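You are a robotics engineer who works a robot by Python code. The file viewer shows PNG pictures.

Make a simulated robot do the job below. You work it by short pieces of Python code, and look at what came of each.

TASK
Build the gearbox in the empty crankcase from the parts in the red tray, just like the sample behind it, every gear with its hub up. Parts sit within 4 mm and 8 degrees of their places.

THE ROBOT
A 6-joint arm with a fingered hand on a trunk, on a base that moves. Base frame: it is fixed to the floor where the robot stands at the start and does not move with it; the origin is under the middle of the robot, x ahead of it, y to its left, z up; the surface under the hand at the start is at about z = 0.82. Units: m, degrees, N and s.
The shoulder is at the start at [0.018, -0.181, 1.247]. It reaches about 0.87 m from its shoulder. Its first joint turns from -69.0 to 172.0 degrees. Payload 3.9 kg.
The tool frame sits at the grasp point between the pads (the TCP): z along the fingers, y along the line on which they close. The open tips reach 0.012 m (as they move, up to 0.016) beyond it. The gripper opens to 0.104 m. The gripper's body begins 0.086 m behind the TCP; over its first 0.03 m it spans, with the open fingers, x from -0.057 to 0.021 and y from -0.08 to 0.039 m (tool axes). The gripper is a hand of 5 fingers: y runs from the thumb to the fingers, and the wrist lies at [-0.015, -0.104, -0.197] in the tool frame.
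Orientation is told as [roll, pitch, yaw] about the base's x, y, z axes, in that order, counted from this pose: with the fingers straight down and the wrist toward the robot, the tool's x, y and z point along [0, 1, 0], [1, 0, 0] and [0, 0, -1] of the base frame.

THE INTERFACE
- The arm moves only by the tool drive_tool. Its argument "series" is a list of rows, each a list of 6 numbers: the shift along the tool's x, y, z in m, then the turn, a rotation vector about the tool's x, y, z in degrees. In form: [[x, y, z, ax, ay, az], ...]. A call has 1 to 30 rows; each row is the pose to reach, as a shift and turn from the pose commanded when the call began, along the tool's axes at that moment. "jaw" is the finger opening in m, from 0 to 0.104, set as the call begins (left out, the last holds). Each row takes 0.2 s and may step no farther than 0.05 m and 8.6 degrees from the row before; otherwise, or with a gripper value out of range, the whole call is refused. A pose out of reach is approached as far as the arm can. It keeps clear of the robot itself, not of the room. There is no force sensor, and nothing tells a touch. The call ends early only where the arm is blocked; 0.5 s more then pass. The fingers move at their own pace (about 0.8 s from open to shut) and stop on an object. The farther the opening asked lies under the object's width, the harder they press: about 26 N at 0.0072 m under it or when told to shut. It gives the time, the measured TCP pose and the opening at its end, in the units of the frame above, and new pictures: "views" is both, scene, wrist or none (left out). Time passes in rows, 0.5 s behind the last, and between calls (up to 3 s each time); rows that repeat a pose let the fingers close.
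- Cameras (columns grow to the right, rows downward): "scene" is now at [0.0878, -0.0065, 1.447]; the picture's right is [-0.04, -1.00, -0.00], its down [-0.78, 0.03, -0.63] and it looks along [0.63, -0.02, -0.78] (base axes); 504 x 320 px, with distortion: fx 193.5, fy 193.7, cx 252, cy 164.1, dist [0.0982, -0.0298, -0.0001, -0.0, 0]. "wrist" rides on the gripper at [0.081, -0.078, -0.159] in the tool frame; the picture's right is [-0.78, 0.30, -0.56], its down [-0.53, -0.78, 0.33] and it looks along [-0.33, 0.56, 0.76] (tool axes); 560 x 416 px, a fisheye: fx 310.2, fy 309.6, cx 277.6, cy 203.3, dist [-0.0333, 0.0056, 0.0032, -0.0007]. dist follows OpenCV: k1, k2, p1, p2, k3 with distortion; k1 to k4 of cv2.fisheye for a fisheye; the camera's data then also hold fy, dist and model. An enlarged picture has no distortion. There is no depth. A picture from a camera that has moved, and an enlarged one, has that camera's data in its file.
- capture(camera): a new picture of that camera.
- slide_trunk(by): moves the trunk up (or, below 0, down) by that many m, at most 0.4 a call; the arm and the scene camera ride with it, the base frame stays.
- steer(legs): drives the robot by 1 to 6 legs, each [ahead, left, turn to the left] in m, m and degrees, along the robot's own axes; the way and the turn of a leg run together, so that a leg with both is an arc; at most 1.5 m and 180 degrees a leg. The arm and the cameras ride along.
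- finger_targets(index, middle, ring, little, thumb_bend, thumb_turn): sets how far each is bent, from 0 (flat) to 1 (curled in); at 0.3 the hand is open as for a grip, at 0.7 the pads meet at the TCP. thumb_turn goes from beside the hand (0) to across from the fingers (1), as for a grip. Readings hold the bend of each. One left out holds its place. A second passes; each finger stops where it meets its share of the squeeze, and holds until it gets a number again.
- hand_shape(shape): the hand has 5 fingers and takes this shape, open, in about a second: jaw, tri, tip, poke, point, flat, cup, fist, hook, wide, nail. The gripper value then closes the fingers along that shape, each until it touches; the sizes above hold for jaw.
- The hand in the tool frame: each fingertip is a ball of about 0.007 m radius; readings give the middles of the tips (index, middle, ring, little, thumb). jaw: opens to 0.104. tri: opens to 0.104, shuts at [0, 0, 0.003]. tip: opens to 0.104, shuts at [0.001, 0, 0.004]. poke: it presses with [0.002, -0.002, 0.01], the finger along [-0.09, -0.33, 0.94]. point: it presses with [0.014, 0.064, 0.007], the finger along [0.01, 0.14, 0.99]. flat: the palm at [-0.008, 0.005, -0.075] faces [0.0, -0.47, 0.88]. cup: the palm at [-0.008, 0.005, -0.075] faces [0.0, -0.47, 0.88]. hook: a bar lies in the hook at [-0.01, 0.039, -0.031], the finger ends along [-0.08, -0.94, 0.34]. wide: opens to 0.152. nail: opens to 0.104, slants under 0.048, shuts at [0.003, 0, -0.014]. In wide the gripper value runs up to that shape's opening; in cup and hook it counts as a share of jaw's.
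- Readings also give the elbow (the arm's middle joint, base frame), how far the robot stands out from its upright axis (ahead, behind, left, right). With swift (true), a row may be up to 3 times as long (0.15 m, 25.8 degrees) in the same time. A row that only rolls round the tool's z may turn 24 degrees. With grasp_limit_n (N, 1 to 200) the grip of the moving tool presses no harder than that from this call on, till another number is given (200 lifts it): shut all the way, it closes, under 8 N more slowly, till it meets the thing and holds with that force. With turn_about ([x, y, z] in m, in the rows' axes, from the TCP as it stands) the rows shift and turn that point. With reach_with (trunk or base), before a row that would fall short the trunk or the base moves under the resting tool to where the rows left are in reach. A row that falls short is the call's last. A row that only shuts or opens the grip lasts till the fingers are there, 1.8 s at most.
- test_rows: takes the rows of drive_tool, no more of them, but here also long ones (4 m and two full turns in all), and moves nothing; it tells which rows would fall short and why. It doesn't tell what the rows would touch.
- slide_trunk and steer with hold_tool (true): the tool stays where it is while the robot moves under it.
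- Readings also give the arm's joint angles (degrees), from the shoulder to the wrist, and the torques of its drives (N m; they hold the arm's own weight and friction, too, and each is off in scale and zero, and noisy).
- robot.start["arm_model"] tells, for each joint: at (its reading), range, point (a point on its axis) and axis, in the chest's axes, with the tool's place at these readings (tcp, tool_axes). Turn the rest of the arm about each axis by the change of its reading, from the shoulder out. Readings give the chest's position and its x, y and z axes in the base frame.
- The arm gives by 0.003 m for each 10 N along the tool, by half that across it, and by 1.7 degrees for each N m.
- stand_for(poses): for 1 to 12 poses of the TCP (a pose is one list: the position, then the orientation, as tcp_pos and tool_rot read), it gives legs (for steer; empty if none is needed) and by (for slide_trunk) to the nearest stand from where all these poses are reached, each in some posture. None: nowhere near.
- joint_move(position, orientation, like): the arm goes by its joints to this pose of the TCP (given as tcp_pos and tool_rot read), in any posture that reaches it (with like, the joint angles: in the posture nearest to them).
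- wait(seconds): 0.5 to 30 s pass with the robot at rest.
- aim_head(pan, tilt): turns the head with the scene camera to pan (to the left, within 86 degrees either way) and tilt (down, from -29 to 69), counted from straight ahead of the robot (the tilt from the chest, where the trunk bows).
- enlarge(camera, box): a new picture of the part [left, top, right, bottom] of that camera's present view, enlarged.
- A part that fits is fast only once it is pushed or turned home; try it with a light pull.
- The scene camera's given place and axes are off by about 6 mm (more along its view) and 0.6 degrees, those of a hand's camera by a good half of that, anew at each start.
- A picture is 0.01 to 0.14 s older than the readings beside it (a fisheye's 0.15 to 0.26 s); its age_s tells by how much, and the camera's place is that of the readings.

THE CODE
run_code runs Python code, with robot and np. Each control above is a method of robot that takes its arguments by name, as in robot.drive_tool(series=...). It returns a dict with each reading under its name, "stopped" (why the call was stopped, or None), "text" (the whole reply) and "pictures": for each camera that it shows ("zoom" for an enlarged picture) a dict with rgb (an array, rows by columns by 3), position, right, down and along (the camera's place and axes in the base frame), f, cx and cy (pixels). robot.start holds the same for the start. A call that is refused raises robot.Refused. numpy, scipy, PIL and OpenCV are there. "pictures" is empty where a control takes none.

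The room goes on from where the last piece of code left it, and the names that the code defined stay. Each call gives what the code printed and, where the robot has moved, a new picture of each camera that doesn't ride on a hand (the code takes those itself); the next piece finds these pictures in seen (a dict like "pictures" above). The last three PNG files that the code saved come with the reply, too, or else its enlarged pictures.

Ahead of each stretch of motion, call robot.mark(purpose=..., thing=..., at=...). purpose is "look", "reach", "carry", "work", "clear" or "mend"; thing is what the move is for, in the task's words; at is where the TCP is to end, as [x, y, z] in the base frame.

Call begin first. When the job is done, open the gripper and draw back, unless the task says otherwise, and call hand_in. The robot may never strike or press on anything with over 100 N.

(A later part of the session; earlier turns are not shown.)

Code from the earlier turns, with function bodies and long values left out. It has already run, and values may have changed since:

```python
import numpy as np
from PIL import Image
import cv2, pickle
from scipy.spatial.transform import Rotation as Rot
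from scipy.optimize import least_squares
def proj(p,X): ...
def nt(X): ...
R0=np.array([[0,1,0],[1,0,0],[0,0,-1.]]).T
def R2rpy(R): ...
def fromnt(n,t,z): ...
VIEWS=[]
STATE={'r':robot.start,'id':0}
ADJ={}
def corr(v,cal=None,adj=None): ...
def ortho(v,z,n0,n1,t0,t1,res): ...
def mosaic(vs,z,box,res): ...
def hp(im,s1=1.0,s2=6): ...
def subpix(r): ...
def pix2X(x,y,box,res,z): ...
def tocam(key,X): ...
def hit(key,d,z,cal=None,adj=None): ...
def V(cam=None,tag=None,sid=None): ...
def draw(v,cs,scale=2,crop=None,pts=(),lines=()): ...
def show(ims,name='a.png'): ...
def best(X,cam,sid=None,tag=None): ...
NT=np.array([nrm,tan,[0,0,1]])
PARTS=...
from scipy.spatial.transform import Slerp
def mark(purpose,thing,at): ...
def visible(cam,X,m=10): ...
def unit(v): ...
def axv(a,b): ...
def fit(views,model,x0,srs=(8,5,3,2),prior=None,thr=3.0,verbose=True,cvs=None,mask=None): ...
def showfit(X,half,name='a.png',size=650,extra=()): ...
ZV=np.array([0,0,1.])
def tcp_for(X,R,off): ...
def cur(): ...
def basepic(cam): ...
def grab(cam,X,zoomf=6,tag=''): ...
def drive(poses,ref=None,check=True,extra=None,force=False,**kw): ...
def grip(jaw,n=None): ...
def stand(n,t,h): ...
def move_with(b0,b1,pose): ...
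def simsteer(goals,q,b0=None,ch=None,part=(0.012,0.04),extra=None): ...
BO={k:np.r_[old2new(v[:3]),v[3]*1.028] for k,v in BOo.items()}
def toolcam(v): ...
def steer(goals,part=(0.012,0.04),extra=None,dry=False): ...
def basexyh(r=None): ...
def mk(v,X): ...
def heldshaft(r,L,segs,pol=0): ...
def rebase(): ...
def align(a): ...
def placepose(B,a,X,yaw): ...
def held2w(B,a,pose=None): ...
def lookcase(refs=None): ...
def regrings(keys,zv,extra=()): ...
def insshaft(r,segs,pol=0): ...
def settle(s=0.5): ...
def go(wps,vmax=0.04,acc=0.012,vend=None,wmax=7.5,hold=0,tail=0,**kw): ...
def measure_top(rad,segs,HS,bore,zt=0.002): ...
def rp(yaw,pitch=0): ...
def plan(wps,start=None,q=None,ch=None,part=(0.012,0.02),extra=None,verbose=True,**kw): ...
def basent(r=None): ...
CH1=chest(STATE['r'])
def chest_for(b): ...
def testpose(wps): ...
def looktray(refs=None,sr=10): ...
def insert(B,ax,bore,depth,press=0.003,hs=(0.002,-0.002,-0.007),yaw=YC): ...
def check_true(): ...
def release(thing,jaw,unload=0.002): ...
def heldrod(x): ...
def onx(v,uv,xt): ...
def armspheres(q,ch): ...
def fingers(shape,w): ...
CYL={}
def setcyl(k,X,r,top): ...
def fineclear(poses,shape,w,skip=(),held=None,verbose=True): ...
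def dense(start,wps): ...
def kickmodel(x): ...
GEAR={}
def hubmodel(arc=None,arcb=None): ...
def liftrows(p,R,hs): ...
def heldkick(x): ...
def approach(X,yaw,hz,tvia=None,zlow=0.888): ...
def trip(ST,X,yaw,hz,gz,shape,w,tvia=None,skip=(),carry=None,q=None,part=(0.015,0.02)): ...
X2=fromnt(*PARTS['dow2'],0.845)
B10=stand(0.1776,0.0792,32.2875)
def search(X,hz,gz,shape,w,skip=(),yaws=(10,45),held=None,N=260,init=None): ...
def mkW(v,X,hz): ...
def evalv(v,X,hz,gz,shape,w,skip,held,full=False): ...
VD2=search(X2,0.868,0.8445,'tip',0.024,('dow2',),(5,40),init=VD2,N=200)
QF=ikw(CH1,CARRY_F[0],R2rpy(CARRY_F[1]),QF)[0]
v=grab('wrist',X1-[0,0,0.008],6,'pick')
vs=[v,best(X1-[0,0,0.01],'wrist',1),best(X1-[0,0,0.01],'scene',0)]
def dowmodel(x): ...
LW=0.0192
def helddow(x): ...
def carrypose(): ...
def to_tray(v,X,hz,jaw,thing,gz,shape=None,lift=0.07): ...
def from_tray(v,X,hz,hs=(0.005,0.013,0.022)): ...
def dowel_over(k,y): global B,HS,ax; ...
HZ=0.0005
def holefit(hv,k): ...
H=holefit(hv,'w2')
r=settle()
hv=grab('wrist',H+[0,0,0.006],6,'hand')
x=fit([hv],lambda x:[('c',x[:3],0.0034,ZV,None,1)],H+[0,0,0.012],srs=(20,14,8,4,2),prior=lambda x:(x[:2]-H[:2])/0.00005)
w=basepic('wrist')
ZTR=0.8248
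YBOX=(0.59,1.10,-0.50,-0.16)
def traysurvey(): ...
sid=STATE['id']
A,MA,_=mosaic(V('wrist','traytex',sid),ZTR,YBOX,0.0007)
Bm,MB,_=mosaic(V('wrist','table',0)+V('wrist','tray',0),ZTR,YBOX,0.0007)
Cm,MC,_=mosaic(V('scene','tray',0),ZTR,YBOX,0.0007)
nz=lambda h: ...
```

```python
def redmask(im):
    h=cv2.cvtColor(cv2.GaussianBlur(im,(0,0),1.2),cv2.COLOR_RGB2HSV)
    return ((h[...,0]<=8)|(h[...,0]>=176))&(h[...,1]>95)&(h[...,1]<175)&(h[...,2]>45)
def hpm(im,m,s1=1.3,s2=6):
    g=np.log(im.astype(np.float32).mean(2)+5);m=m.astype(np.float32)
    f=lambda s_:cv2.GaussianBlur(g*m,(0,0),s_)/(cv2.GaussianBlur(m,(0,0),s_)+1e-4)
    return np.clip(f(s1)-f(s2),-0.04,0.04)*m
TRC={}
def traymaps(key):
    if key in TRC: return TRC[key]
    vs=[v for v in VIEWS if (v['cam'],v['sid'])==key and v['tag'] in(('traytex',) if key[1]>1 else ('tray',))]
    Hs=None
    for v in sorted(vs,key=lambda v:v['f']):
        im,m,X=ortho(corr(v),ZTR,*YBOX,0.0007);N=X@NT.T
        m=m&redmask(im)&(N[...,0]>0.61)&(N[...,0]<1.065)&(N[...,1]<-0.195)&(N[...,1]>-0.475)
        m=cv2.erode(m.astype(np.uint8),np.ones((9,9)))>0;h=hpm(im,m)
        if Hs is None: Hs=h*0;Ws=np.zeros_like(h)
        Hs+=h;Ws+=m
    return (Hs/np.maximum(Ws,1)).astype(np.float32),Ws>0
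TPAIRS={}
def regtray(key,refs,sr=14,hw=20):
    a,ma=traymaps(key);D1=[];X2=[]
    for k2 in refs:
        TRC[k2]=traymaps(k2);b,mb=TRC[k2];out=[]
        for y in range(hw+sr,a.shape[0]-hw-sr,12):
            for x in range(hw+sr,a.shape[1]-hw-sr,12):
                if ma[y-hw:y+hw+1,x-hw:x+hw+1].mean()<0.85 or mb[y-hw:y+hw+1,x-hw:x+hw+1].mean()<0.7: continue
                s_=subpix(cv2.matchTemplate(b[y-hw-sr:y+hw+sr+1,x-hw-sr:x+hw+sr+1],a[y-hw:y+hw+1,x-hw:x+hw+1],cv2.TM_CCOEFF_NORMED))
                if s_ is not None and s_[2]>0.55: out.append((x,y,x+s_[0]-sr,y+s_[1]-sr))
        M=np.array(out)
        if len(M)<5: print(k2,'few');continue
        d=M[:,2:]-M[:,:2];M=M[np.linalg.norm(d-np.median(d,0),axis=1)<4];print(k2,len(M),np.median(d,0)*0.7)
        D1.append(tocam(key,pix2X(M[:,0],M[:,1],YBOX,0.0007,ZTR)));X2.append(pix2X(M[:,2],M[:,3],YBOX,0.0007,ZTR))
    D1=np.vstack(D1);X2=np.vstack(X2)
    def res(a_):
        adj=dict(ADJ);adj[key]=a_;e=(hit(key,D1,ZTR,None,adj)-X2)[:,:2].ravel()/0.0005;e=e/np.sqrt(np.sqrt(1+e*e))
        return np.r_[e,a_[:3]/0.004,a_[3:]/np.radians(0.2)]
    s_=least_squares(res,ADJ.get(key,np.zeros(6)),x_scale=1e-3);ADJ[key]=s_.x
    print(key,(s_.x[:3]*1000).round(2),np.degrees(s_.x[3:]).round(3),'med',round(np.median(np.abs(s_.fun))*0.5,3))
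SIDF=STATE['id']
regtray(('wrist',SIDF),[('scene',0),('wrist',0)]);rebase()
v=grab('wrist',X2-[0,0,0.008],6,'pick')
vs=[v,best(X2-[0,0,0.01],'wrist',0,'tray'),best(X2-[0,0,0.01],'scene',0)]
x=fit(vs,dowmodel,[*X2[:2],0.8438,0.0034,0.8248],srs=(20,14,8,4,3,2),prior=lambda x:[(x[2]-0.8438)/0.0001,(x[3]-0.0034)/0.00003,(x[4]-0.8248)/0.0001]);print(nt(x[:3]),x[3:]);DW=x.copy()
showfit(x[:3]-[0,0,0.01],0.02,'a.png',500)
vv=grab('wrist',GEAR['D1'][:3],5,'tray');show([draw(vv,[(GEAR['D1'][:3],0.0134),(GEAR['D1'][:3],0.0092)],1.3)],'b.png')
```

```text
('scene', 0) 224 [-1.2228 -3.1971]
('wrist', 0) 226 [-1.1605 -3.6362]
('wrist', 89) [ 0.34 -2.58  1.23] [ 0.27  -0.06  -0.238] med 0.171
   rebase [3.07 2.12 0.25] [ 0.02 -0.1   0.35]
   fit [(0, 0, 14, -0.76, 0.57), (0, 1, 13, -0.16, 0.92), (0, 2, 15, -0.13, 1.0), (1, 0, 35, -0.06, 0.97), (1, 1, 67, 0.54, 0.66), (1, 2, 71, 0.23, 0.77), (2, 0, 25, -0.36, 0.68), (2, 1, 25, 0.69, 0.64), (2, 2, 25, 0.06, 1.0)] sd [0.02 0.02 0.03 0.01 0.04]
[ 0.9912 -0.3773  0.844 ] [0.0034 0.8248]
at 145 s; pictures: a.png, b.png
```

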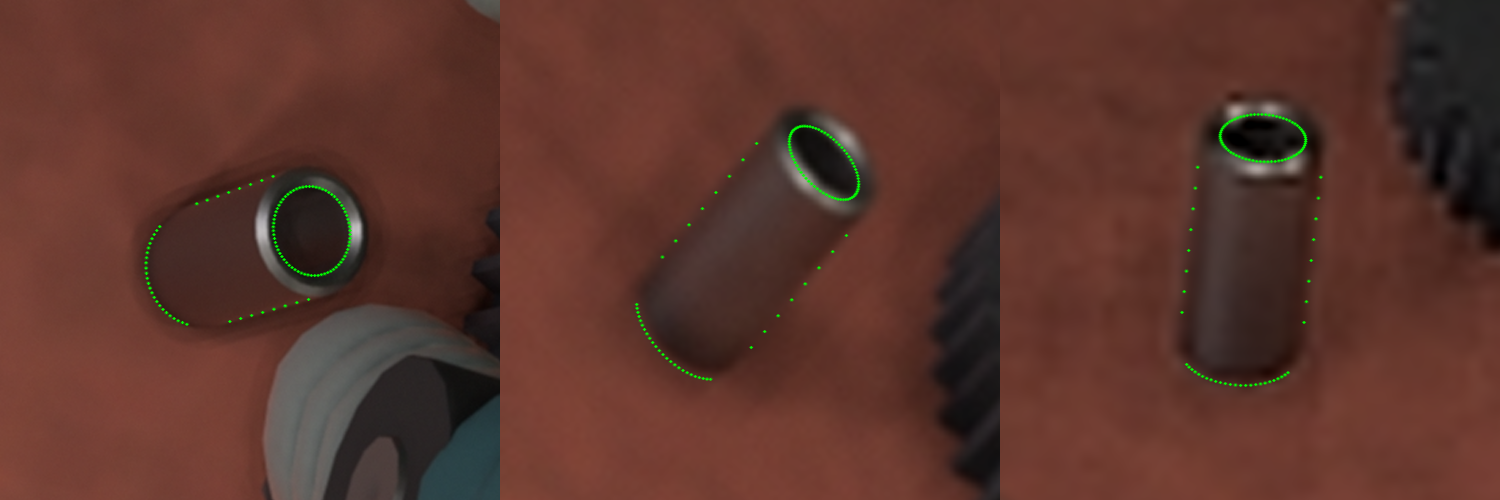

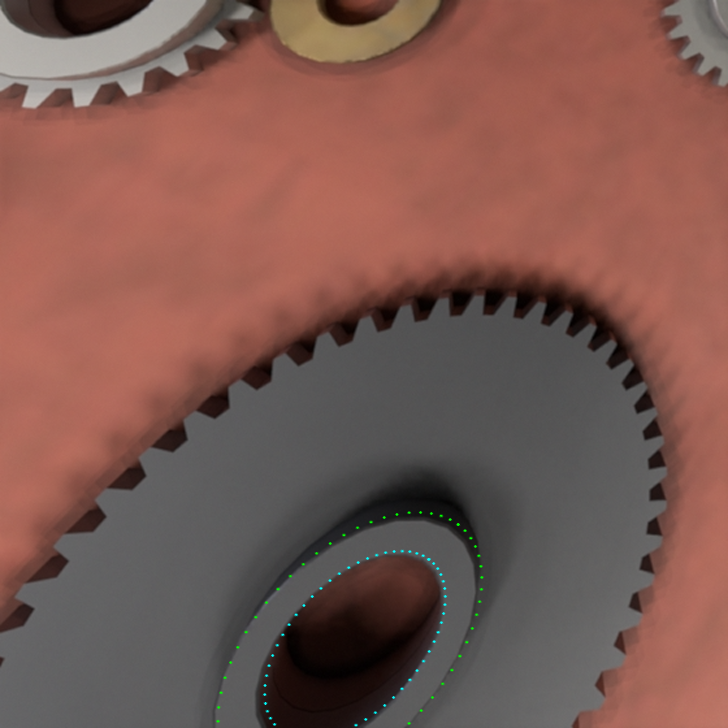

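```python
FAR={k:grab('wrist',fromnt(PARTS[k][0],PARTS[k][1]-(0.03 if k=='fork2' else 0),0.832),4 if k=='fork2' else 5,'far') for k in('fork2','brass','L2','L1','D4')}
Rk=rp(VD2['yaw']);G=tcp_for(DW[:3],Rk,[0.0006,-0.0002,-0.001])
r=go([(G+[0,0,0.014],Rk,0.006),(G,Rk)],vmax=0.02,acc=0.006,vend=0.003)
hv=grab('wrist',cur()[0]-[0,0,0.006],6,'hand')
x=fit([hv],lambda x:[('c',x[:3],0.0034,ZV,None,1)],[0,0.0006,0.001],cvs=[toolcam(hv)],srs=(20,14,8,4,2),prior=lambda x:[(x[2]-0.0005)/0.0002]);print(x,np.array(r['fingertips'])[[0,4]])
showfit(x-[0,0,0.008],0.025,'a.png',size=600)
show([draw(FAR['fork2'],[],1.5),draw(FAR['L1'],[],1.5)],'b.png')
```

```text
rows 5 err 0.0 clear (0.036, 'wr', 'shelf', 0) lim 35.3 step 1.6 cond 0.046 qend [ 50.  27.   0.  37.  12. -52.  10.]
t 146.0 nt [ 0.9926 -0.3796  0.8425] rot [-0.1, 0.2, 16.7] w 0.0226 q [49.1, 27.5, 0.0, 38.2, 11.7, -52.4, 10.7] stop None
   read-cmd [ 1.4 -1.5 -0.5] fk-cmd [ 1.4 -2.2 -0.2] [-0.07 -0.03 -0.11] tq [22.45, 5.16, -0.29, 4.67, -1.32, 0.74, -0.06]
   fit [(0, 0, 43, 0.1, 0.95)] sd [0.05 0.06 0.1 ]
[-0.001   0.0005  0.0005] [[ 0.0001  0.0189  0.0034]
 [ 0.0003 -0.0202  0.003 ]]
at 146 s; pictures: scene, a.png, b.png
```

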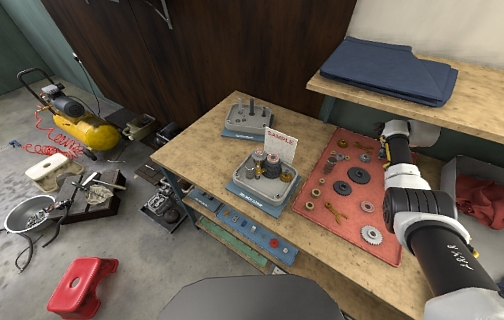

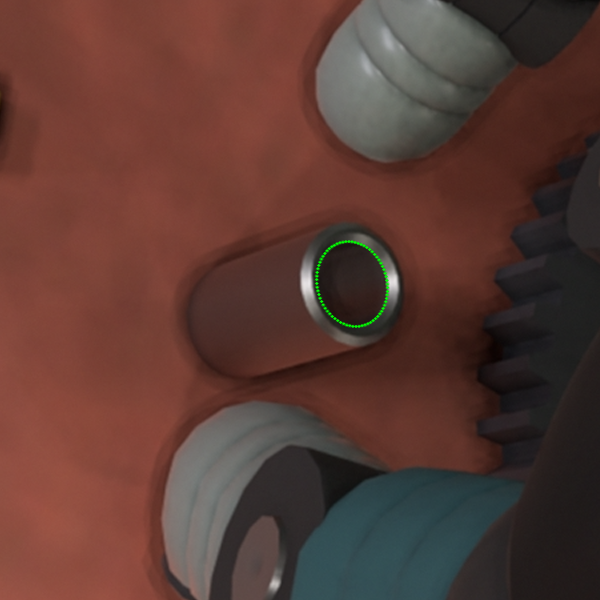

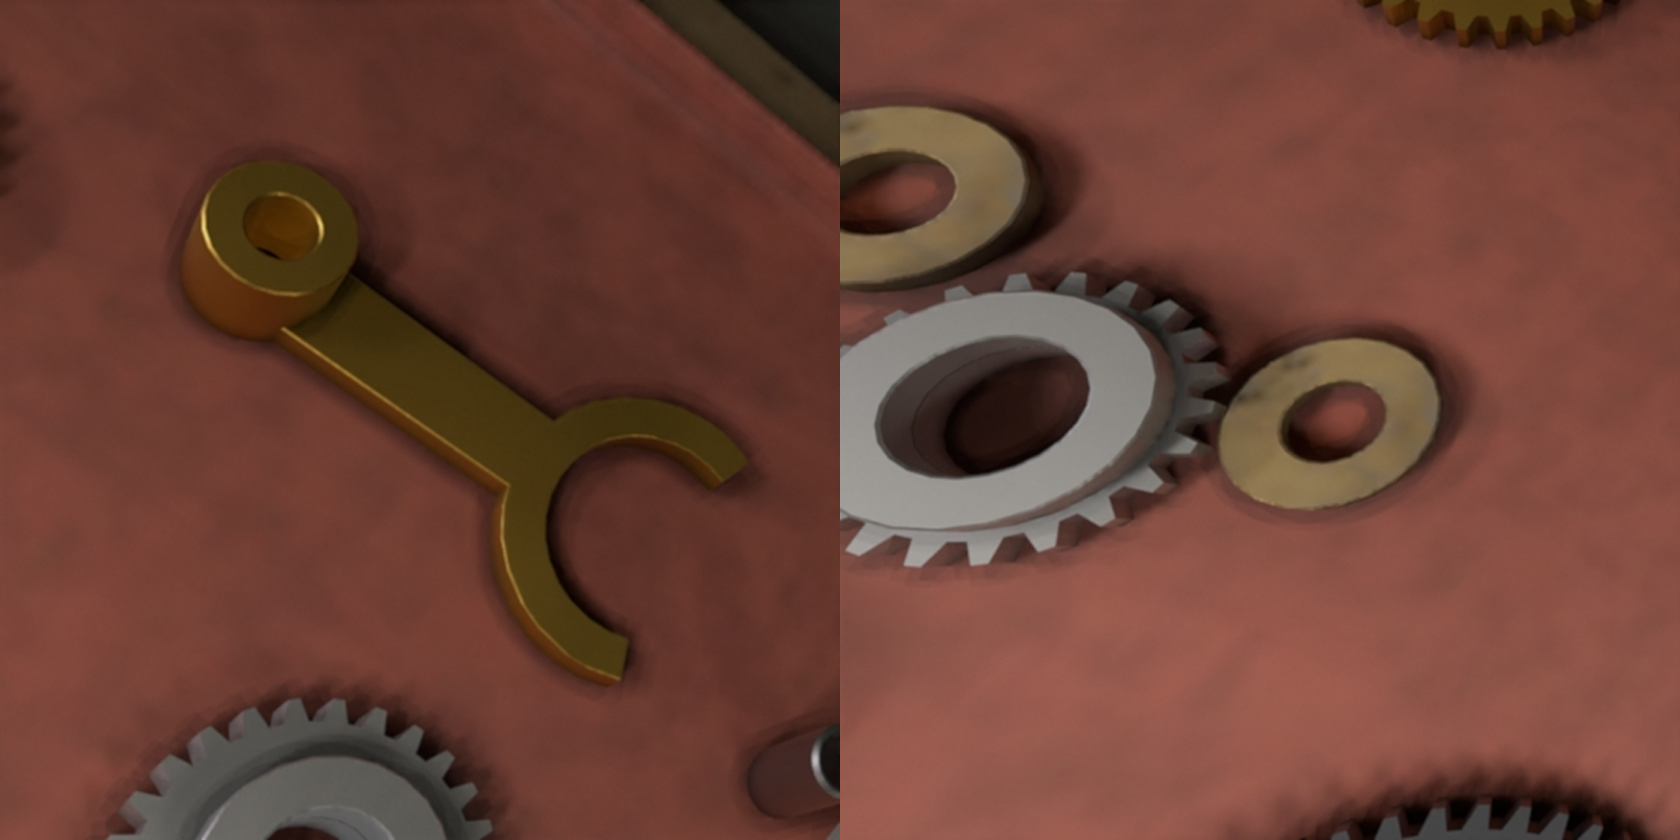

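```python
r=grip(0.0,5);CYL.pop('dow2')
mark('carry','dowel',BO['w1'][:3]+[0,0,0.013])
r=from_tray(VD2,X2,0.868);print(np.array(r['fingertips'])[[0,4]].tolist())
hv=grab('wrist',cur()[0]-[0,0,0.006],6,'hand')
x=fit([hv],helddow,[-0.0006,0.0008,0.0005,0.04,0],cvs=[toolcam(hv)],srs=(20,12,6,3,2),thr=1.5,prior=lambda x:[(x[2]-0.0005)/0.0002]);print(x[:3],np.degrees(x[3:5]));HS=x.copy()
showfit(x[:3]-[0,0,0.008],0.02,'c.png',size=500)
assert np.abs(x[3:5]).max()<0.14 and r['grip_width']>0.001
ax=axv(HS[3],HS[4]);B=HS[:3]-ax*LW
r=steer([stand(0.15,0.11,32.3)])
YW=42
p1,R1=placepose(B,ax,BO['w1'][:3]+[0,0,0.007],YW)
r=go([(p1+[0,0,0.08],R1,0.05),(p1,R1)],acc=0.01,vend=0.006);r=settle()
lookcase()
hv,Bw=dowel_over('w1',YW);H=holefit(hv,'w1');print((Bw-H)*1000)
show([draw(hv,[(H,0.005),(H,0.0108),(Bw,0.0049)],1.5)],'b.png')
```

```text
t 147.3 nt [ 0.9929 -0.3795  0.8427] rot [0.0, 0.2, 16.7] w 0.0044 q [49.2, 27.5, 0.0, 38.1, 11.7, -52.3, 10.7] stop None
   read-cmd [ 1.7 -1.3 -0.3] fk-cmd [ 2.  -1.9  0.4] [ 0.01 -0.11 -0.13] tq [21.24, 5.47, -0.37, 5.09, -1.21, 0.61, -0.08]
   tips [[0.0019, 0.0081, 0.0045], [-0.009, -0.0043, -0.0499], [0.0006, -0.0119, 0.0023]] [0.67, 0.95, 0.97, 0.99, 0.67, 1.0]
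rows 17 err 0.0 clear (0.019, 'wr', 'shelf', 7) lim 6.1 step 12.6 cond 0.049 qend [  26.   -6.    0.  132.   -5. -109.   -5.]
t 151.8 nt [ 0.6793 -0.1847  1.041 ] rot [-0.3, -10.1, 48.0] w 0.0037 q [25.9, -6.3, 0.0, 131.6, -5.3, -108.4, -5.4] stop None
   read-cmd [ 1.9 -1.4 -1. ] fk-cmd [ 0.9  0.5 -0.7] [-0.15 -0.45 -0.3 ] tq [14.5, -0.99, -0.38, 2.78, -0.54, 0.92, -0.11]
[[0.0019, 0.0081, 0.0045], [0.0006, -0.0119, 0.0023]]
   fit [(0, 0, 4, -0.05, 1.0), (1, 0, 62, 0.13, 0.97), (2, 0, 18, 0.03, 0.94)] sd [0.04 0.05 0.09 1.77 1.49]
[-0.0003 -0.0006  0.0004] [ 1.7546 -0.5054]
legs [[0.165, 0.359, -14.22]] clear (0.047, 'hand', 'shelf') part (0.023, 'card') nmax 0.175 tcp end [0.6611 0.0847 1.0423]
t 154.8 nt [0.6654 0.0776 1.0406] rot [-0.3, -10.1, 33.7] w 0.0037 q [25.9, -6.4, 0.0, 131.6, -5.3, -108.4, -5.4] stop None
   base 0.152 0.1055 32.09450131257637 miss [ 2.9 -4.  -0.2] read-cmd [ 1.1  0.6 -1.4] fk-cmd [0.7 0.7 0.1] [ -0.     -10.      33.8073]
rows 12 err 0.0 clear (0.062, 'hand', 'case', 11) lim 7.4 step 9.4 cond 0.073 qend [ 39. -14.   0.  75.  -9. -74.  -6.]
t 157.5 nt [0.7872 0.2367 0.9035] rot [-0.8, -1.9, 41.9] w 0.002 q [39.1, -14.6, 0.0, 75.4, -9.5, -74.3, -5.9] stop None
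   read-cmd [ 2.4 -1.6 -2.1] fk-cmd [ 2.4  0.  -0.7] [-0.21 -0.39 -0.13] tq [21.58, -2.91, -0.57, 4.47, -1.01, 0.79, -0.1]
('wrist', 95) ('scene', 0) 147 [3.5627 0.4383]
('wrist', 95) ('wrist', 8) 183 [3.5029 0.5279]
('wrist', 95) [-1.54  2.81  0.99] [-0.014  0.459 -0.021] med 0.06
   rebase [ 0.04 -2.46 -1.76] [-0.12 -0.42 -0.15]
   fit [(0, 0, 6, 0.01, 0.33), (1, 0, 50, -0.19, 0.82), (2, 0, 5, -2.03, 0.2)] sd [0.05 0.05 0.1  5.45 3.46]
[ 0.0004 -0.      0.0005] [-2.9763  1.3373]
bottom-hole [ 1.9072 -0.9568  5.4439] tilt [-5.1576 -1.659 ]
   fit [(0, 0, 26, -0.05, 0.96), (1, 0, 15, 0.05, 0.87)] sd [0.03 0.03 0.02 0.03]
   hole shift [ 0.1337 -0.0969] [0.005  0.0107]
[ 1.7734 -0.8599  5.4439]
at 158 s; pictures: scene, c.png, b.png
```

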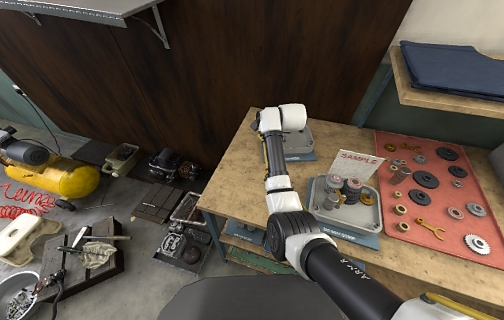

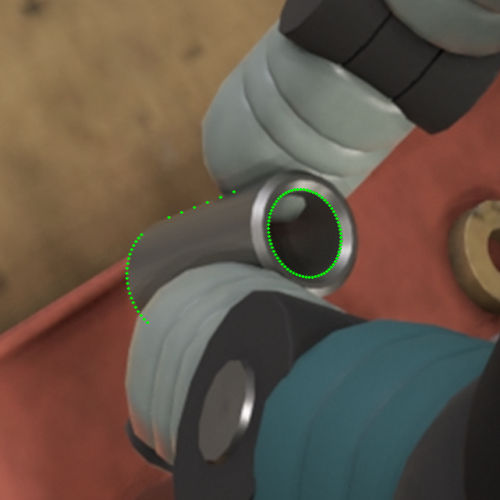

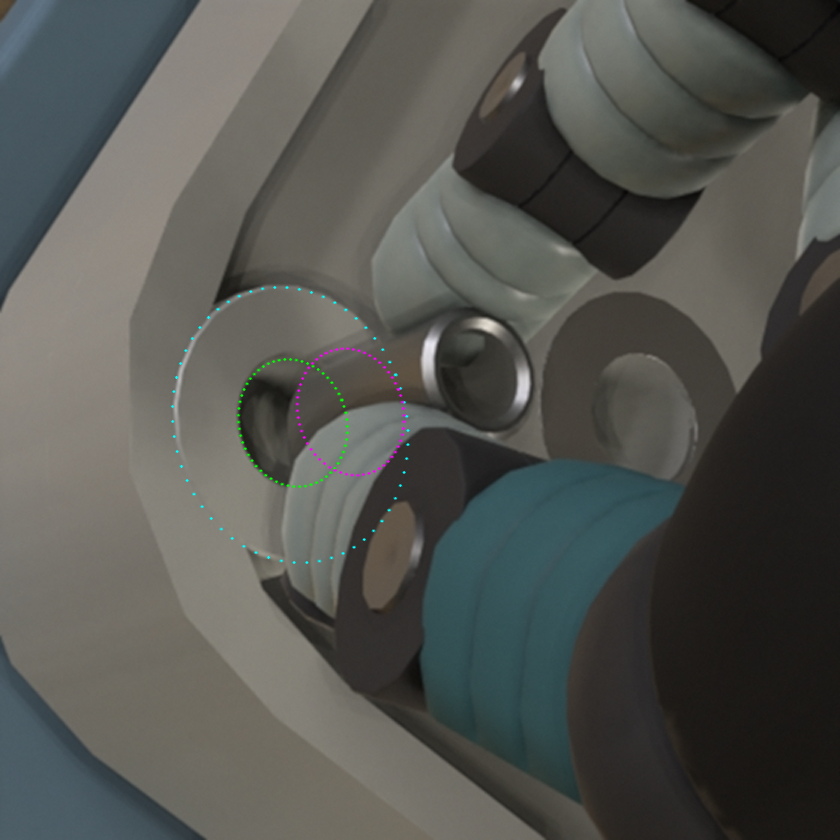

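```python
def helddow2(x):
    c=x[:3];ax=axv(x[3],x[4])
    return [('s',c-ax*0.008,c-ax*0.017,0.0049,[1],0),('c',c,0.0034,ax,None,1),('c',c-ax*LW,0.0047,ax,[(-65,10)],0)]
for init in([0.0004,0,0.0005,0.05,0.0],[0.0004,0,0.0005,0.09,0.02]):
    x=fit([hv],helddow2,init,cvs=[toolcam(hv)],srs=(6,4,3,2),thr=0.7,prior=lambda x:[(x[2]-0.0005)/0.0002]);print(x[:3],np.degrees(x[3:5]))
showfit(x[:3]-[0,0,0.012],0.016,'a.png',size=800)
im=np.array(Image.open('a.png')).astype(float);Image.fromarray(np.clip((im-40)*2.6,0,255).astype(np.uint8)).save('a.png')
```

```text
fit [(0, 0, 6, 0.02, 0.5), (1, 0, 52, -0.26, 0.77), (2, 0, 6, -0.86, 0.33)] sd [0.05 0.05 0.1  3.73 3.17]
[ 0.0004 -0.      0.0006] [-2.5495  0.8606]
   fit [(0, 0, 3, 1.19, 0.33), (1, 0, 46, -0.57, 0.48), (2, 0, 14, -0.05, 0.93)] sd [0.05 0.05 0.1  3.04 1.61]
[0.0004 0.0002 0.0005] [2.0609 1.0094]
at 158 s; pictures: a.png
```

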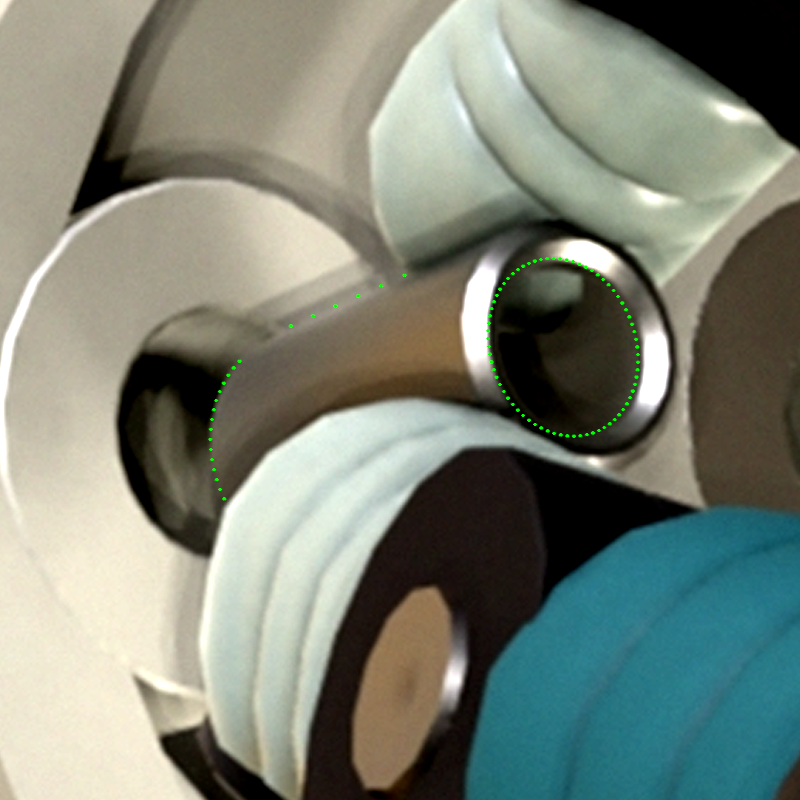

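```python
helddow=helddow2
HS=x.copy();HS[3]+=0.008;ax=axv(HS[3],HS[4]);B=HS[:3]-ax*LW;Bw,aw=held2w(B,ax);print((Bw-H)*1000)
r=drive([placepose(B,ax,H+[0,0,h],YW) for h in(0.004,0.002)]);r=settle()
lookcase()
hv=grab('wrist',cur()[0]-[0,0,0.006],6,'hand')
x=fit([hv],helddow2,HS,cvs=[toolcam(hv)],srs=(4,3,2),thr=0.7,prior=lambda x:[(x[2]-0.0005)/0.0002,(x[3]-HS[3])/0.003,(x[4]-HS[4])/0.003]);print(x[:3],np.degrees(x[3:5]))
showfit(x[:3]-[0,0,0.012],0.016,'a.png',size=800)
im=np.array(Image.open('a.png')).astype(float);Image.fromarray(np.clip((im-40)*2.6,0,255).astype(np.uint8)).save('a.png')
HS=x.copy();ax=axv(HS[3],HS[4]);B=HS[:3]-ax*LW;Bw,aw=held2w(B,ax);H=holefit(hv,'w1');print((Bw-H)*1000)
```

```text
[ 0.2045 -1.8155  5.3553]
rows 2 err 0.0 clear (0.057, 'hand', 'case', 1) lim 9.4 step 2.8 cond 0.133 qend [ 38. -14.   0.  76.  -7. -74.  -6.]
t 158.7 nt [0.7871 0.2368 0.901 ] rot [1.0, -2.6, 41.8] w 0.0041 q [38.8, -13.8, 0.0, 75.7, -7.2, -73.6, -5.5] stop None
   read-cmd [ 2.2 -0.3  0.5] fk-cmd [3.8 2.2 2.4] [-0.03 -0.28 -0.16] tq [21.24, -2.37, -0.65, 5.21, -0.82, 0.82, -0.09]
('wrist', 97) ('scene', 0) 143 [ 0.1397 -1.9579]
('wrist', 97) ('wrist', 8) 187 [ 0.23   -1.7555]
('wrist', 97) [ 0.48  0.03 -0.13] [0.053 0.251 0.166] med 0.059
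   rebase [ 0.85 -0.35  0.78] [ 0.09 -0.22 -0.19]
   fit [(0, 0, 4, -2.15, 0.0), (1, 0, 48, -0.41, 0.56), (2, 0, 13, -0.68, 0.38)] sd [0.05 0.05 0.1  1.48 1.26]
[ 0.0004 -0.0003  0.0005] [2.5286 0.9668]
   fit [(0, 0, 24, -0.08, 0.88), (1, 0, 15, 0.15, 0.8)] sd [0.03 0.03 0.02 0.03]
   hole shift [ 0.0855 -0.0475] [0.005  0.0107]
[ 1.2784 -0.7692  2.7812]
at 159 s; pictures: scene, a.png
```

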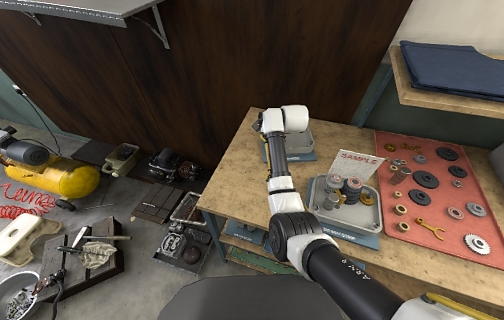

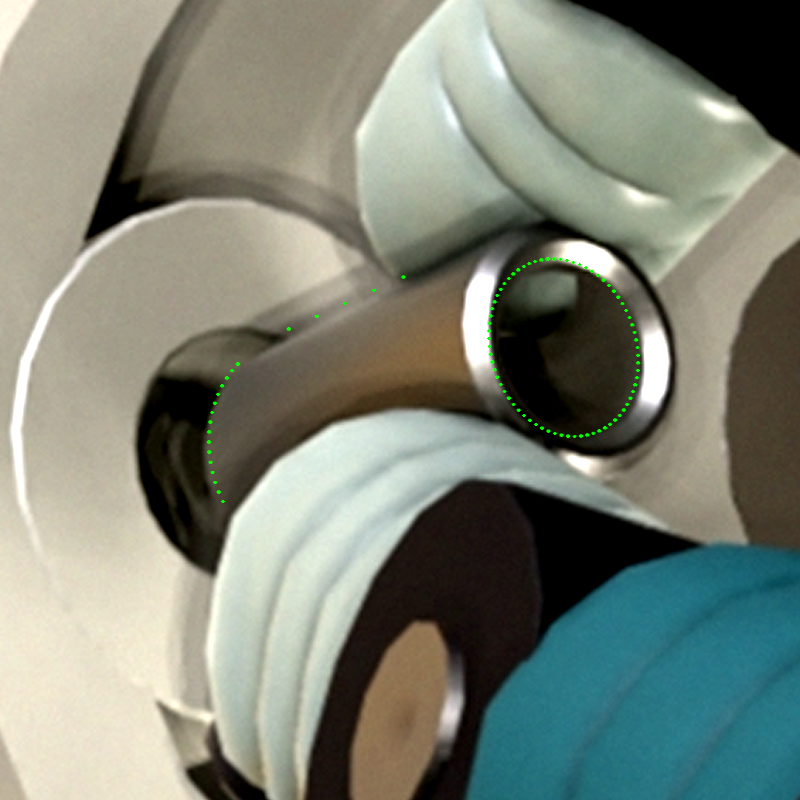

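```python
HS[3]+=0.018;HS[4]+=0.012;ax=axv(HS[3],HS[4]);B=HS[:3]-ax*LW;Bw,aw=held2w(B,ax);print((Bw-H)*1000)
r=drive([placepose(B,ax,H+[0,0,h],YW) for h in(0.0016,0.0003,-0.0015,-0.0035,-0.0055)]);r=settle();print(r['joint torques'])
pt,Rt=check_true()
hv=grab('wrist',cur()[0]-[0,0,0.006],6,'hand')
x=fit([hv],lambda x:[('c',x[:3],0.0034,ZV,None,1)],HS[:3],cvs=[toolcam(hv)],srs=(14,8,4,2),prior=lambda x:[(x[2]-HZ)/0.0002]);print(x)
Tw,_=held2w(x[:3],ax,(pt,Rt));print('top-hole if no slip',(Tw-H)*1000)
im=draw(hv,[(H,0.005),(H,0.0108)],1.5);show([np.clip((im-30.)*2,0,255).astype(np.uint8)],'b.png')
```

```text
[ 1.1748 -1.17    2.7845]
rows 5 err 0.0 clear (0.049, 'hand', 'case', 4) lim 9.6 step 1.3 cond 0.133 qend [ 37. -13.   0.  76.  -6. -72.  -6.]
t 160.6 nt [0.7872 0.239  0.8968] rot [1.9, -3.4, 42.1] w 0.0046 q [38.1, -13.4, 0.0, 75.8, -5.6, -72.4, -5.8] stop None
   read-cmd [2.3 1.5 3.8] fk-cmd [1.8 2.3 4.1] [0.04 0.15 0.32] tq [17.51, -2.68, -0.41, 3.4, -0.44, 0.25, -0.11]
[17.96, -2.97, -0.42, 3.03, -0.55, 0.12, -0.11]
('wrist', 99) ('scene', 0) 142 [-1.9623 -2.0168]
('wrist', 99) ('wrist', 8) 182 [-1.8214 -2.6059]
('wrist', 99) [ 2.72 -0.99 -2.02] [ 0.202 -0.233 -0.086] med 0.068
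   true-cmd [0.56 0.31 3.16]
   fit [(0, 0, 46, -0.01, 0.7)] sd [0.05 0.06 0.1 ]
[ 0.0017 -0.0022  0.0005]
top-hole if no slip [ 2.7556 -0.2417 16.8437]
at 161 s; pictures: scene, b.png
```

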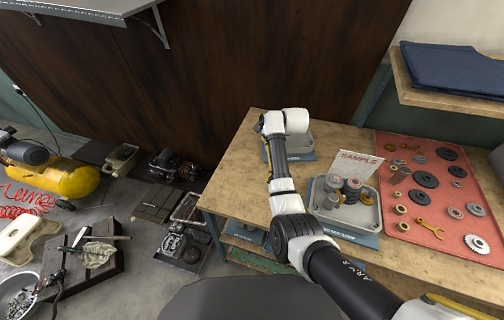

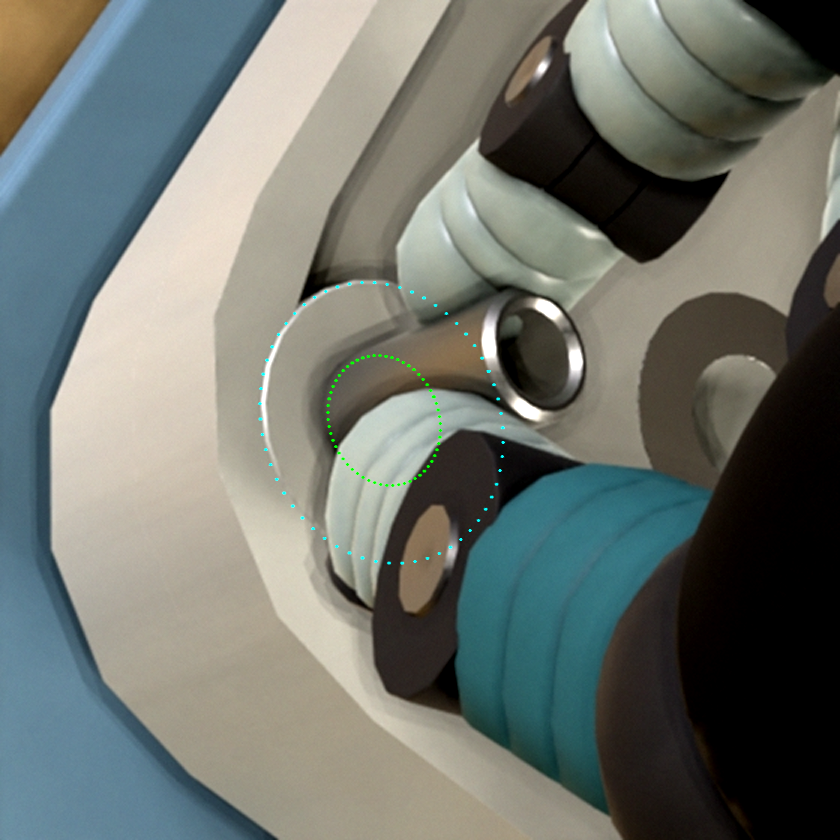

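```python
def enh(im,lo=30,g=2.2): return np.clip((im.astype(float)-lo)*g,0,255).astype(np.uint8)
def dowW(x):
    c=x[:3];b=np.r_[x[3:5],BO['w1'][2]+0.0003];ax=unit(c-b)
    return [('s',c-ax*0.008,c-ax*0.017,0.0049,[1],0),('c',c,0.0034,ax,None,1),('c',b,0.0047,ax,[(-70,10)],0)]
zv=grab('wrist',H+[0,0,0.006],6,'hand')
x=fit([zv],dowW,[*(H+[0.001,0.001,0.0193]),*(H[:2]+[0,0.001])],srs=(8,5,3,2),thr=0.7,prior=lambda x:[(x[2]-H[2]-0.0194)/0.0001]);print((x[:3]-H)*1000,(x[3:]-H[:2])*1000)
showfit(H+[0,0,0.008],0.016,'a.png',size=900,extra=[('c',H,0.005,ZV,None,0)])
Image.fromarray(enh(np.array(Image.open('a.png')),35,2.6)).save('a.png')
```

```text
fit [(0, 0, 4, 0.45, 0.75), (1, 0, 63, -0.36, 0.75), (2, 0, 14, -0.31, 0.71)] sd [0.04 0.02 0.05 0.04 0.04]
[ 0.9873 -0.2332 19.4975] [-1.2665  0.6653]
at 161 s; pictures: a.png
```

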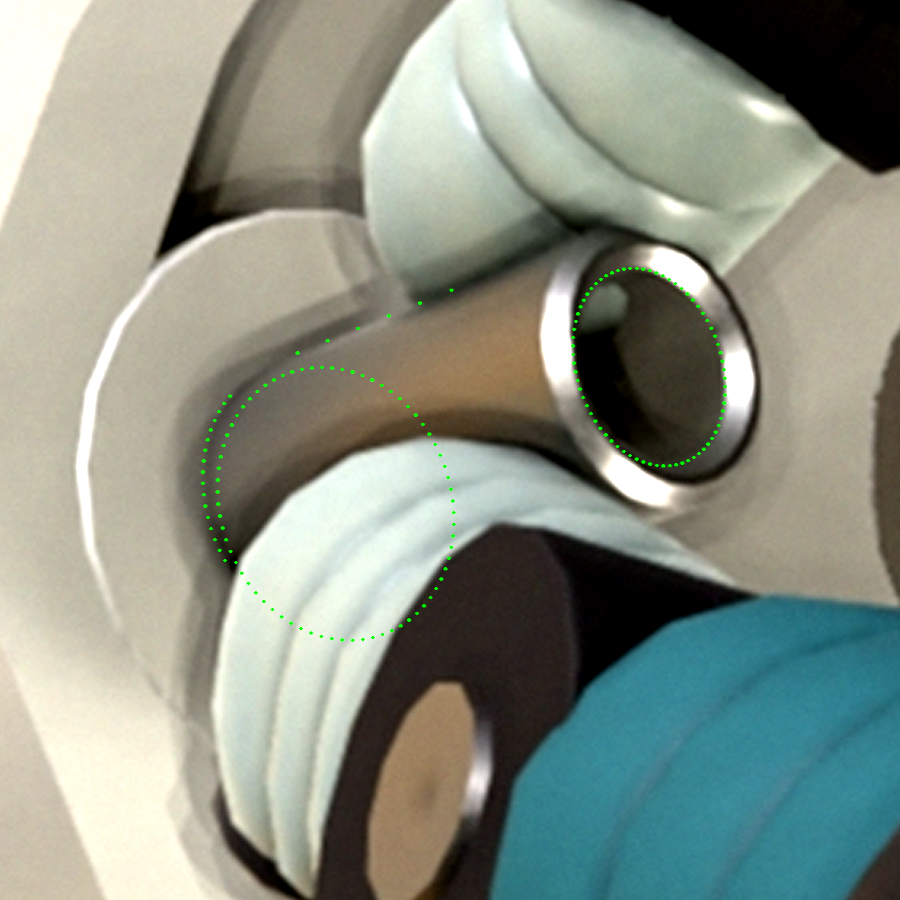

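```python
mark('mend','dowel',cur()[0])
top=x[:3]+[0.0003,-0.0002,0];foot=np.r_[x[3:5],BO['w1'][2]]
Ru=Rt@R0.T;B=Ru.T@(foot-pt);ax=Ru.T@unit(top-foot);print(B,np.degrees(ax[:2]))
B=B-[0,0,0.0005]
p,R=cur();off=pt-p;off[2]=0
p1,R1=placepose(B,ax,H+[0,0,0.0018],YW);print(R2rpy(R1))
r=drive([(p+[0,0,0.0045],R),(p1*0.5+(p+[0,0,0.0055])*0.5-off*0.5,Slerp([0,1],Rot.from_matrix([R,R1]))(0.5).as_matrix()),(p1,R1)]);r=settle()
lookcase();print(r['grip_width'],r['joint torques'])
hv=grab('wrist',cur()[0]-[0,0,0.006],6,'hand')
T_=B+ax*LW;HZ=T_[2];print(T_)
x=fit([hv],helddow2,[*T_,ax[0]/ax[2],ax[1]/ax[2]],cvs=[toolcam(hv)],srs=(10,6,4,3,2),thr=0.7,prior=lambda x:[(x[2]-HZ)/0.0002]);print(x[:3],np.degrees(x[3:5]))
showfit(x[:3]-[0,0,0.012],0.016,'a.png',size=900)
Image.fromarray(enh(np.array(Image.open('a.png')),35,2.6)).save('a.png')
HS=x.copy();ax=axv(HS[3],HS[4]);B=HS[:3]-ax*LW;Bw,aw=held2w(B,ax);H=holefit(hv,'w1');print((Bw-H)*1000,np.degrees(aw[:2]))
```

```text
[-0.0018  0.0007 -0.0163] [ 6.8782 -5.5529]
[-5.6023 -6.8949 42.3378]
rows 3 err 0.0 clear (0.054, 'hand', 'case', 0) lim 6.3 step 4.6 cond 0.13 qend [ 35. -17.   0.  78. -15. -67.  -8.]
would fall short: row 3 (row 3: the arm would meet the robot's body; short by 0.001 m and 4.0 degrees; the last pose is in reach with the trunk moved by -0.25 m; with reach_with the robot looks for a place from which the rows are in reach)
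fingertips at the last pose, as now bent (base frame): [[0.731, 0.392, 0.894], [0.72, 0.378, 0.955], [0.728, 0.363, 0.963], [0.734, 0.354, 0.969], [0.717, 0.378, 0.895]]
Traceback (most recent call last):
  File "code100", line 8, in <module>
    r=drive([(p+[0,0,0.0045],R),(p1*0.5+(p+[0,0,0.0055])*0.5-off*0.5,Slerp([0,1],Rot.from_matrix([R,R1]))(0.5).as_matrix()),(p1,R1)]);r=settle()
  File "code35", line 10, in drive
    if not force and (bad or s['clear'][0]<0.003): raise RuntimeError('path not clear')
                                                   ^^^^^^^^^^^^^^^^^^^^^^^^^^^^^^^^^^^^
RuntimeError: path not clear
at 161 s; pictures: scene
```

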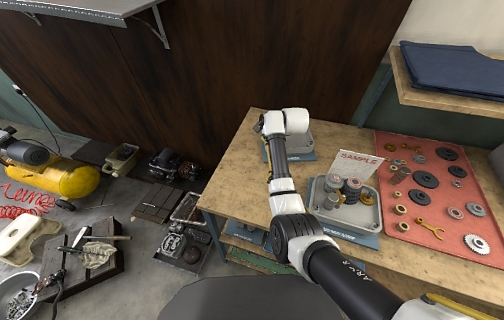

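```python
axp=unit([ax[0]*0.9,ax[1]*0.3,ax[2]]);YW=45
p1,R1=placepose(B,axp,H+[0,0,0.0018],YW);print(R2rpy(R1))
r=drive([(p+[0,0,0.0045],R),(p1*0.5+(p+[0,0,0.0055])*0.5,Slerp([0,1],Rot.from_matrix([R,R1]))(0.5).as_matrix()),(p1,R1)]);r=settle()
lookcase();print(r['grip_width'],r['joint torques'])
hv=grab('wrist',cur()[0]-[0,0,0.006],6,'hand')
T_=B+ax*LW;HZ=T_[2];print(T_)
x=fit([hv],helddow2,[*T_,ax[0]/ax[2],ax[1]/ax[2]],cvs=[toolcam(hv)],srs=(10,6,4,3,2),thr=0.7,prior=lambda x:[(x[2]-HZ)/0.0002]);print(x[:3],np.degrees(x[3:5]))
showfit(x[:3]-[0,0,0.012],0.016,'a.png',size=900)
Image.fromarray(enh(np.array(Image.open('a.png')),35,2.6)).save('a.png')
HS=x.copy();ax=axv(HS[3],HS[4]);B=HS[:3]-ax*LW;Bw,aw=held2w(B,ax);H=holefit(hv,'w1');print((Bw-H)*1000,np.degrees(aw[:2]))
```

```text
[-1.6856 -6.238  45.0919]
rows 3 err 0.0 clear (0.054, 'hand', 'case', 0) lim 9.0 step 2.3 cond 0.133 qend [ 36. -14.   0.  78.  -7. -70. -10.]
t 162.1 nt [0.7867 0.239  0.8987] rot [-1.6, -5.8, 45.0] w 0.0045 q [36.3, -14.4, 0.0, 78.2, -7.3, -70.4, -10.1] stop None
   read-cmd [1.2 1.5 0.2] fk-cmd [1.  1.6 0.8] [-0.31  0.11 -0.07] tq [20.69, -3.21, -0.57, 5.01, -0.77, 0.87, -0.12]
('wrist', 101) ('scene', 0) 138 [0.1355 1.3259]
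('wrist', 101) ('wrist', 8) 178 [0.0542 1.6415]
('wrist', 101) [-0.42 -0.51 -0.11] [-0.209 -0.13   0.016] med 0.047
   rebase [-0.81  0.11 -0.41] [-0.12  0.2  -0.09]
0.0023 [21.26, -3.26, -0.18, 4.81, -0.88, 0.69, -0.09]
[ 0.0006 -0.0012  0.0022]
   fit [(0, 0, 4, -1.22, 0.0), (1, 0, 61, -0.94, 0.38), (2, 0, 16, -0.16, 0.81)] sd [0.05 0.05 0.1  3.84 1.92]
[-0.0006  0.0001  0.0023] [ 2.3532 -3.1562]
   fit [(0, 0, 20, -0.17, 0.7), (1, 0, 16, 0.11, 0.88)] sd [0.03 0.04 0.02 0.04]
   hole shift [0.1367 0.0728] [0.005  0.0106]
[-1.0029  0.5341  1.2975] [-1.5112 -3.666 ]
at 163 s; pictures: scene, a.png
```

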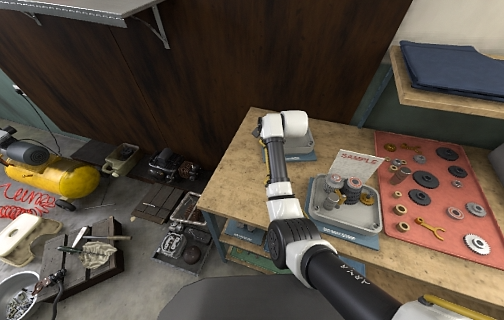

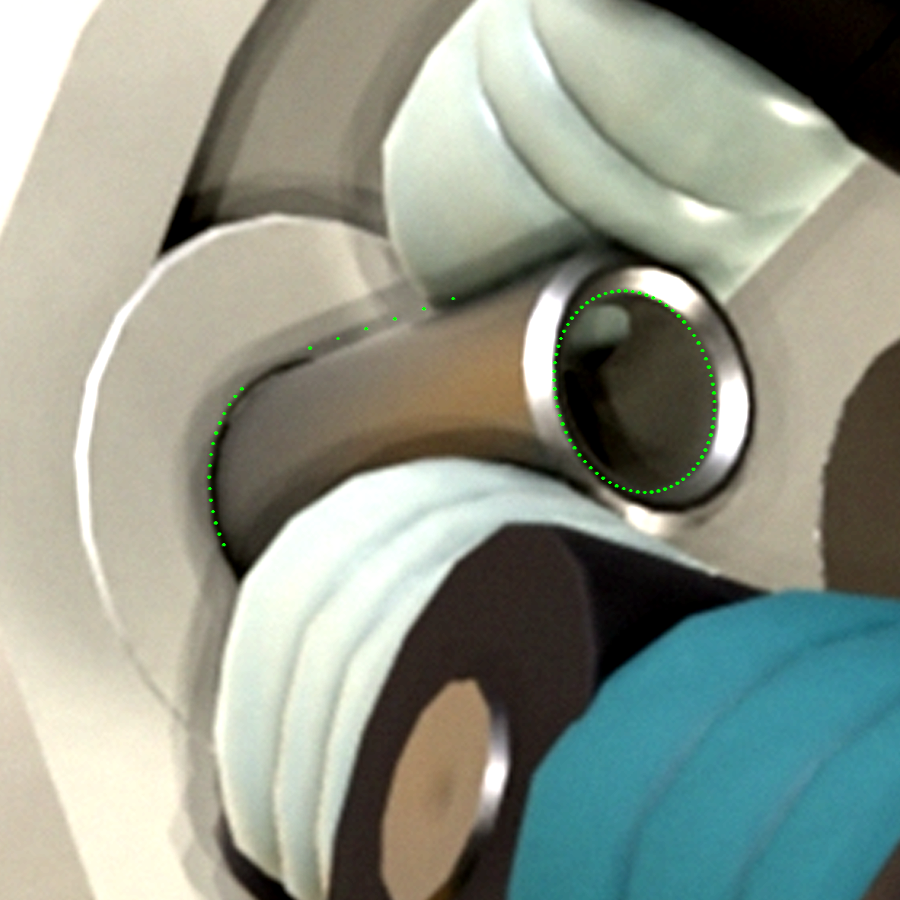

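```python
p,R=cur();d=np.array([0.0004,0.0,0])
r=drive([(p+d-[0,0,h],R) for h in(0.001,0.0025,0.004,0.0055)]);r=settle();print(r['joint torques'])
pt,Rt=check_true();print((pt-H)*1000)
hv=grab('wrist',cur()[0]-[0,0,0.006],6,'hand')
im=draw(hv,[(H,0.005),(H,0.0108)],1.5);show([enh(im)],'b.png')
```

```text
rows 4 err 0.0 clear (0.051, 'hand', 'case', 3) lim 9.0 step 0.6 cond 0.135 qend [ 36. -14.   0.  78.  -7. -69. -10.]
t 163.5 nt [0.7875 0.2383 0.8942] rot [-1.6, -5.8, 45.0] w 0.0023 q [36.1, -14.3, 0.0, 77.6, -7.2, -69.6, -10.0] stop None
   read-cmd [2.5 0.9 1.6] fk-cmd [1.7 2.1 2.5] [-0.13 -0.06 -0.02] tq [19.61, -2.63, -0.54, 3.54, -0.66, 0.64, -0.11]
[19.56, -2.58, -0.43, 3.84, -0.63, 0.58, -0.09]
('wrist', 103) ('scene', 0) 131 [-1.0641 -1.1254]
('wrist', 103) ('wrist', 8) 170 [-1.0046 -1.2173]
('wrist', 103) [ 0.69 -0.95 -1.01] [-0.002  0.017  0.022] med 0.044
   true-cmd [-0.06  0.39  1.51]
[-0.4599  0.2074 14.267 ]
at 164 s; pictures: scene, b.png
```

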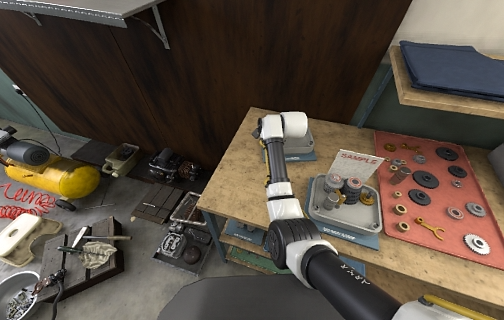

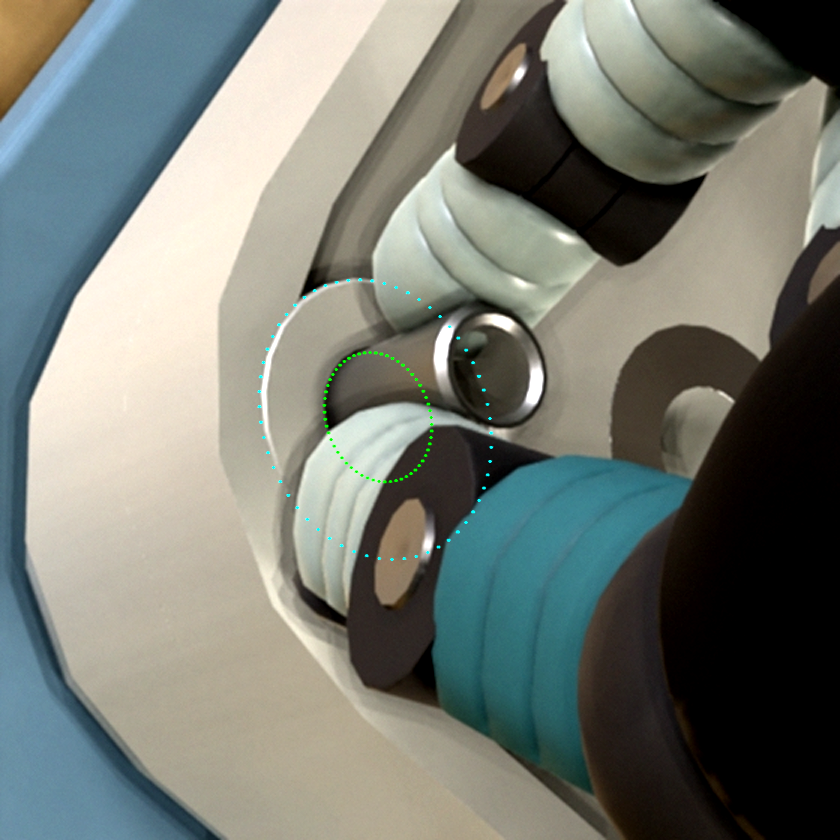

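```python
r=release('dowel',0.022,0.003);r=settle();print(r['joint torques'])
lookcase()
hv=grab('wrist',H+[0,0,0.006],6,'hand')
x=fit([hv],lambda x:[('c',x[:3],0.0034,ZV,None,1)],H+[0,0,0.0115],srs=(20,14,8,4,2),prior=lambda x:(x[:2]-H[:2])/0.00005);print((x-H)*1000)
show([enh(draw(hv,[(H,0.005),(H,0.0108),(H+[0,0,0.0111],0.0034)],1.5))],'b.png')
```

```text
t 165.3 nt [0.7874 0.2379 0.8942] rot [-1.6, -5.8, 45.0] w 0.0221 q [36.2, -14.3, 0.0, 77.8, -7.1, -70.0, -10.0] stop None
   read-cmd [ 2.5  0.4 -1.4] fk-cmd [2.5 2.6 1.2] [-0.13  0.09  0.01] tq [20.95, -3.27, -0.44, 4.62, -0.89, 0.77, -0.09]
[21.36, -2.98, -0.57, 4.78, -0.93, 0.76, -0.08]
('wrist', 105) ('scene', 0) 131 [ 0.5396 -0.0957]
('wrist', 105) ('wrist', 8) 172 [ 0.5323 -0.0092]
('wrist', 105) [0.31 0.32 0.36] [-0.016 -0.022  0.001] med 0.046
   rebase [ 0.36 -0.36 -0.24] [-0.01  0.03 -0.  ]
   fit [(0, 0, 40, 0.15, 0.97)] sd [0.02 0.01 0.04]
[ 0.0025 -0.0187 11.8487]
at 166 s; pictures: scene, b.png
```

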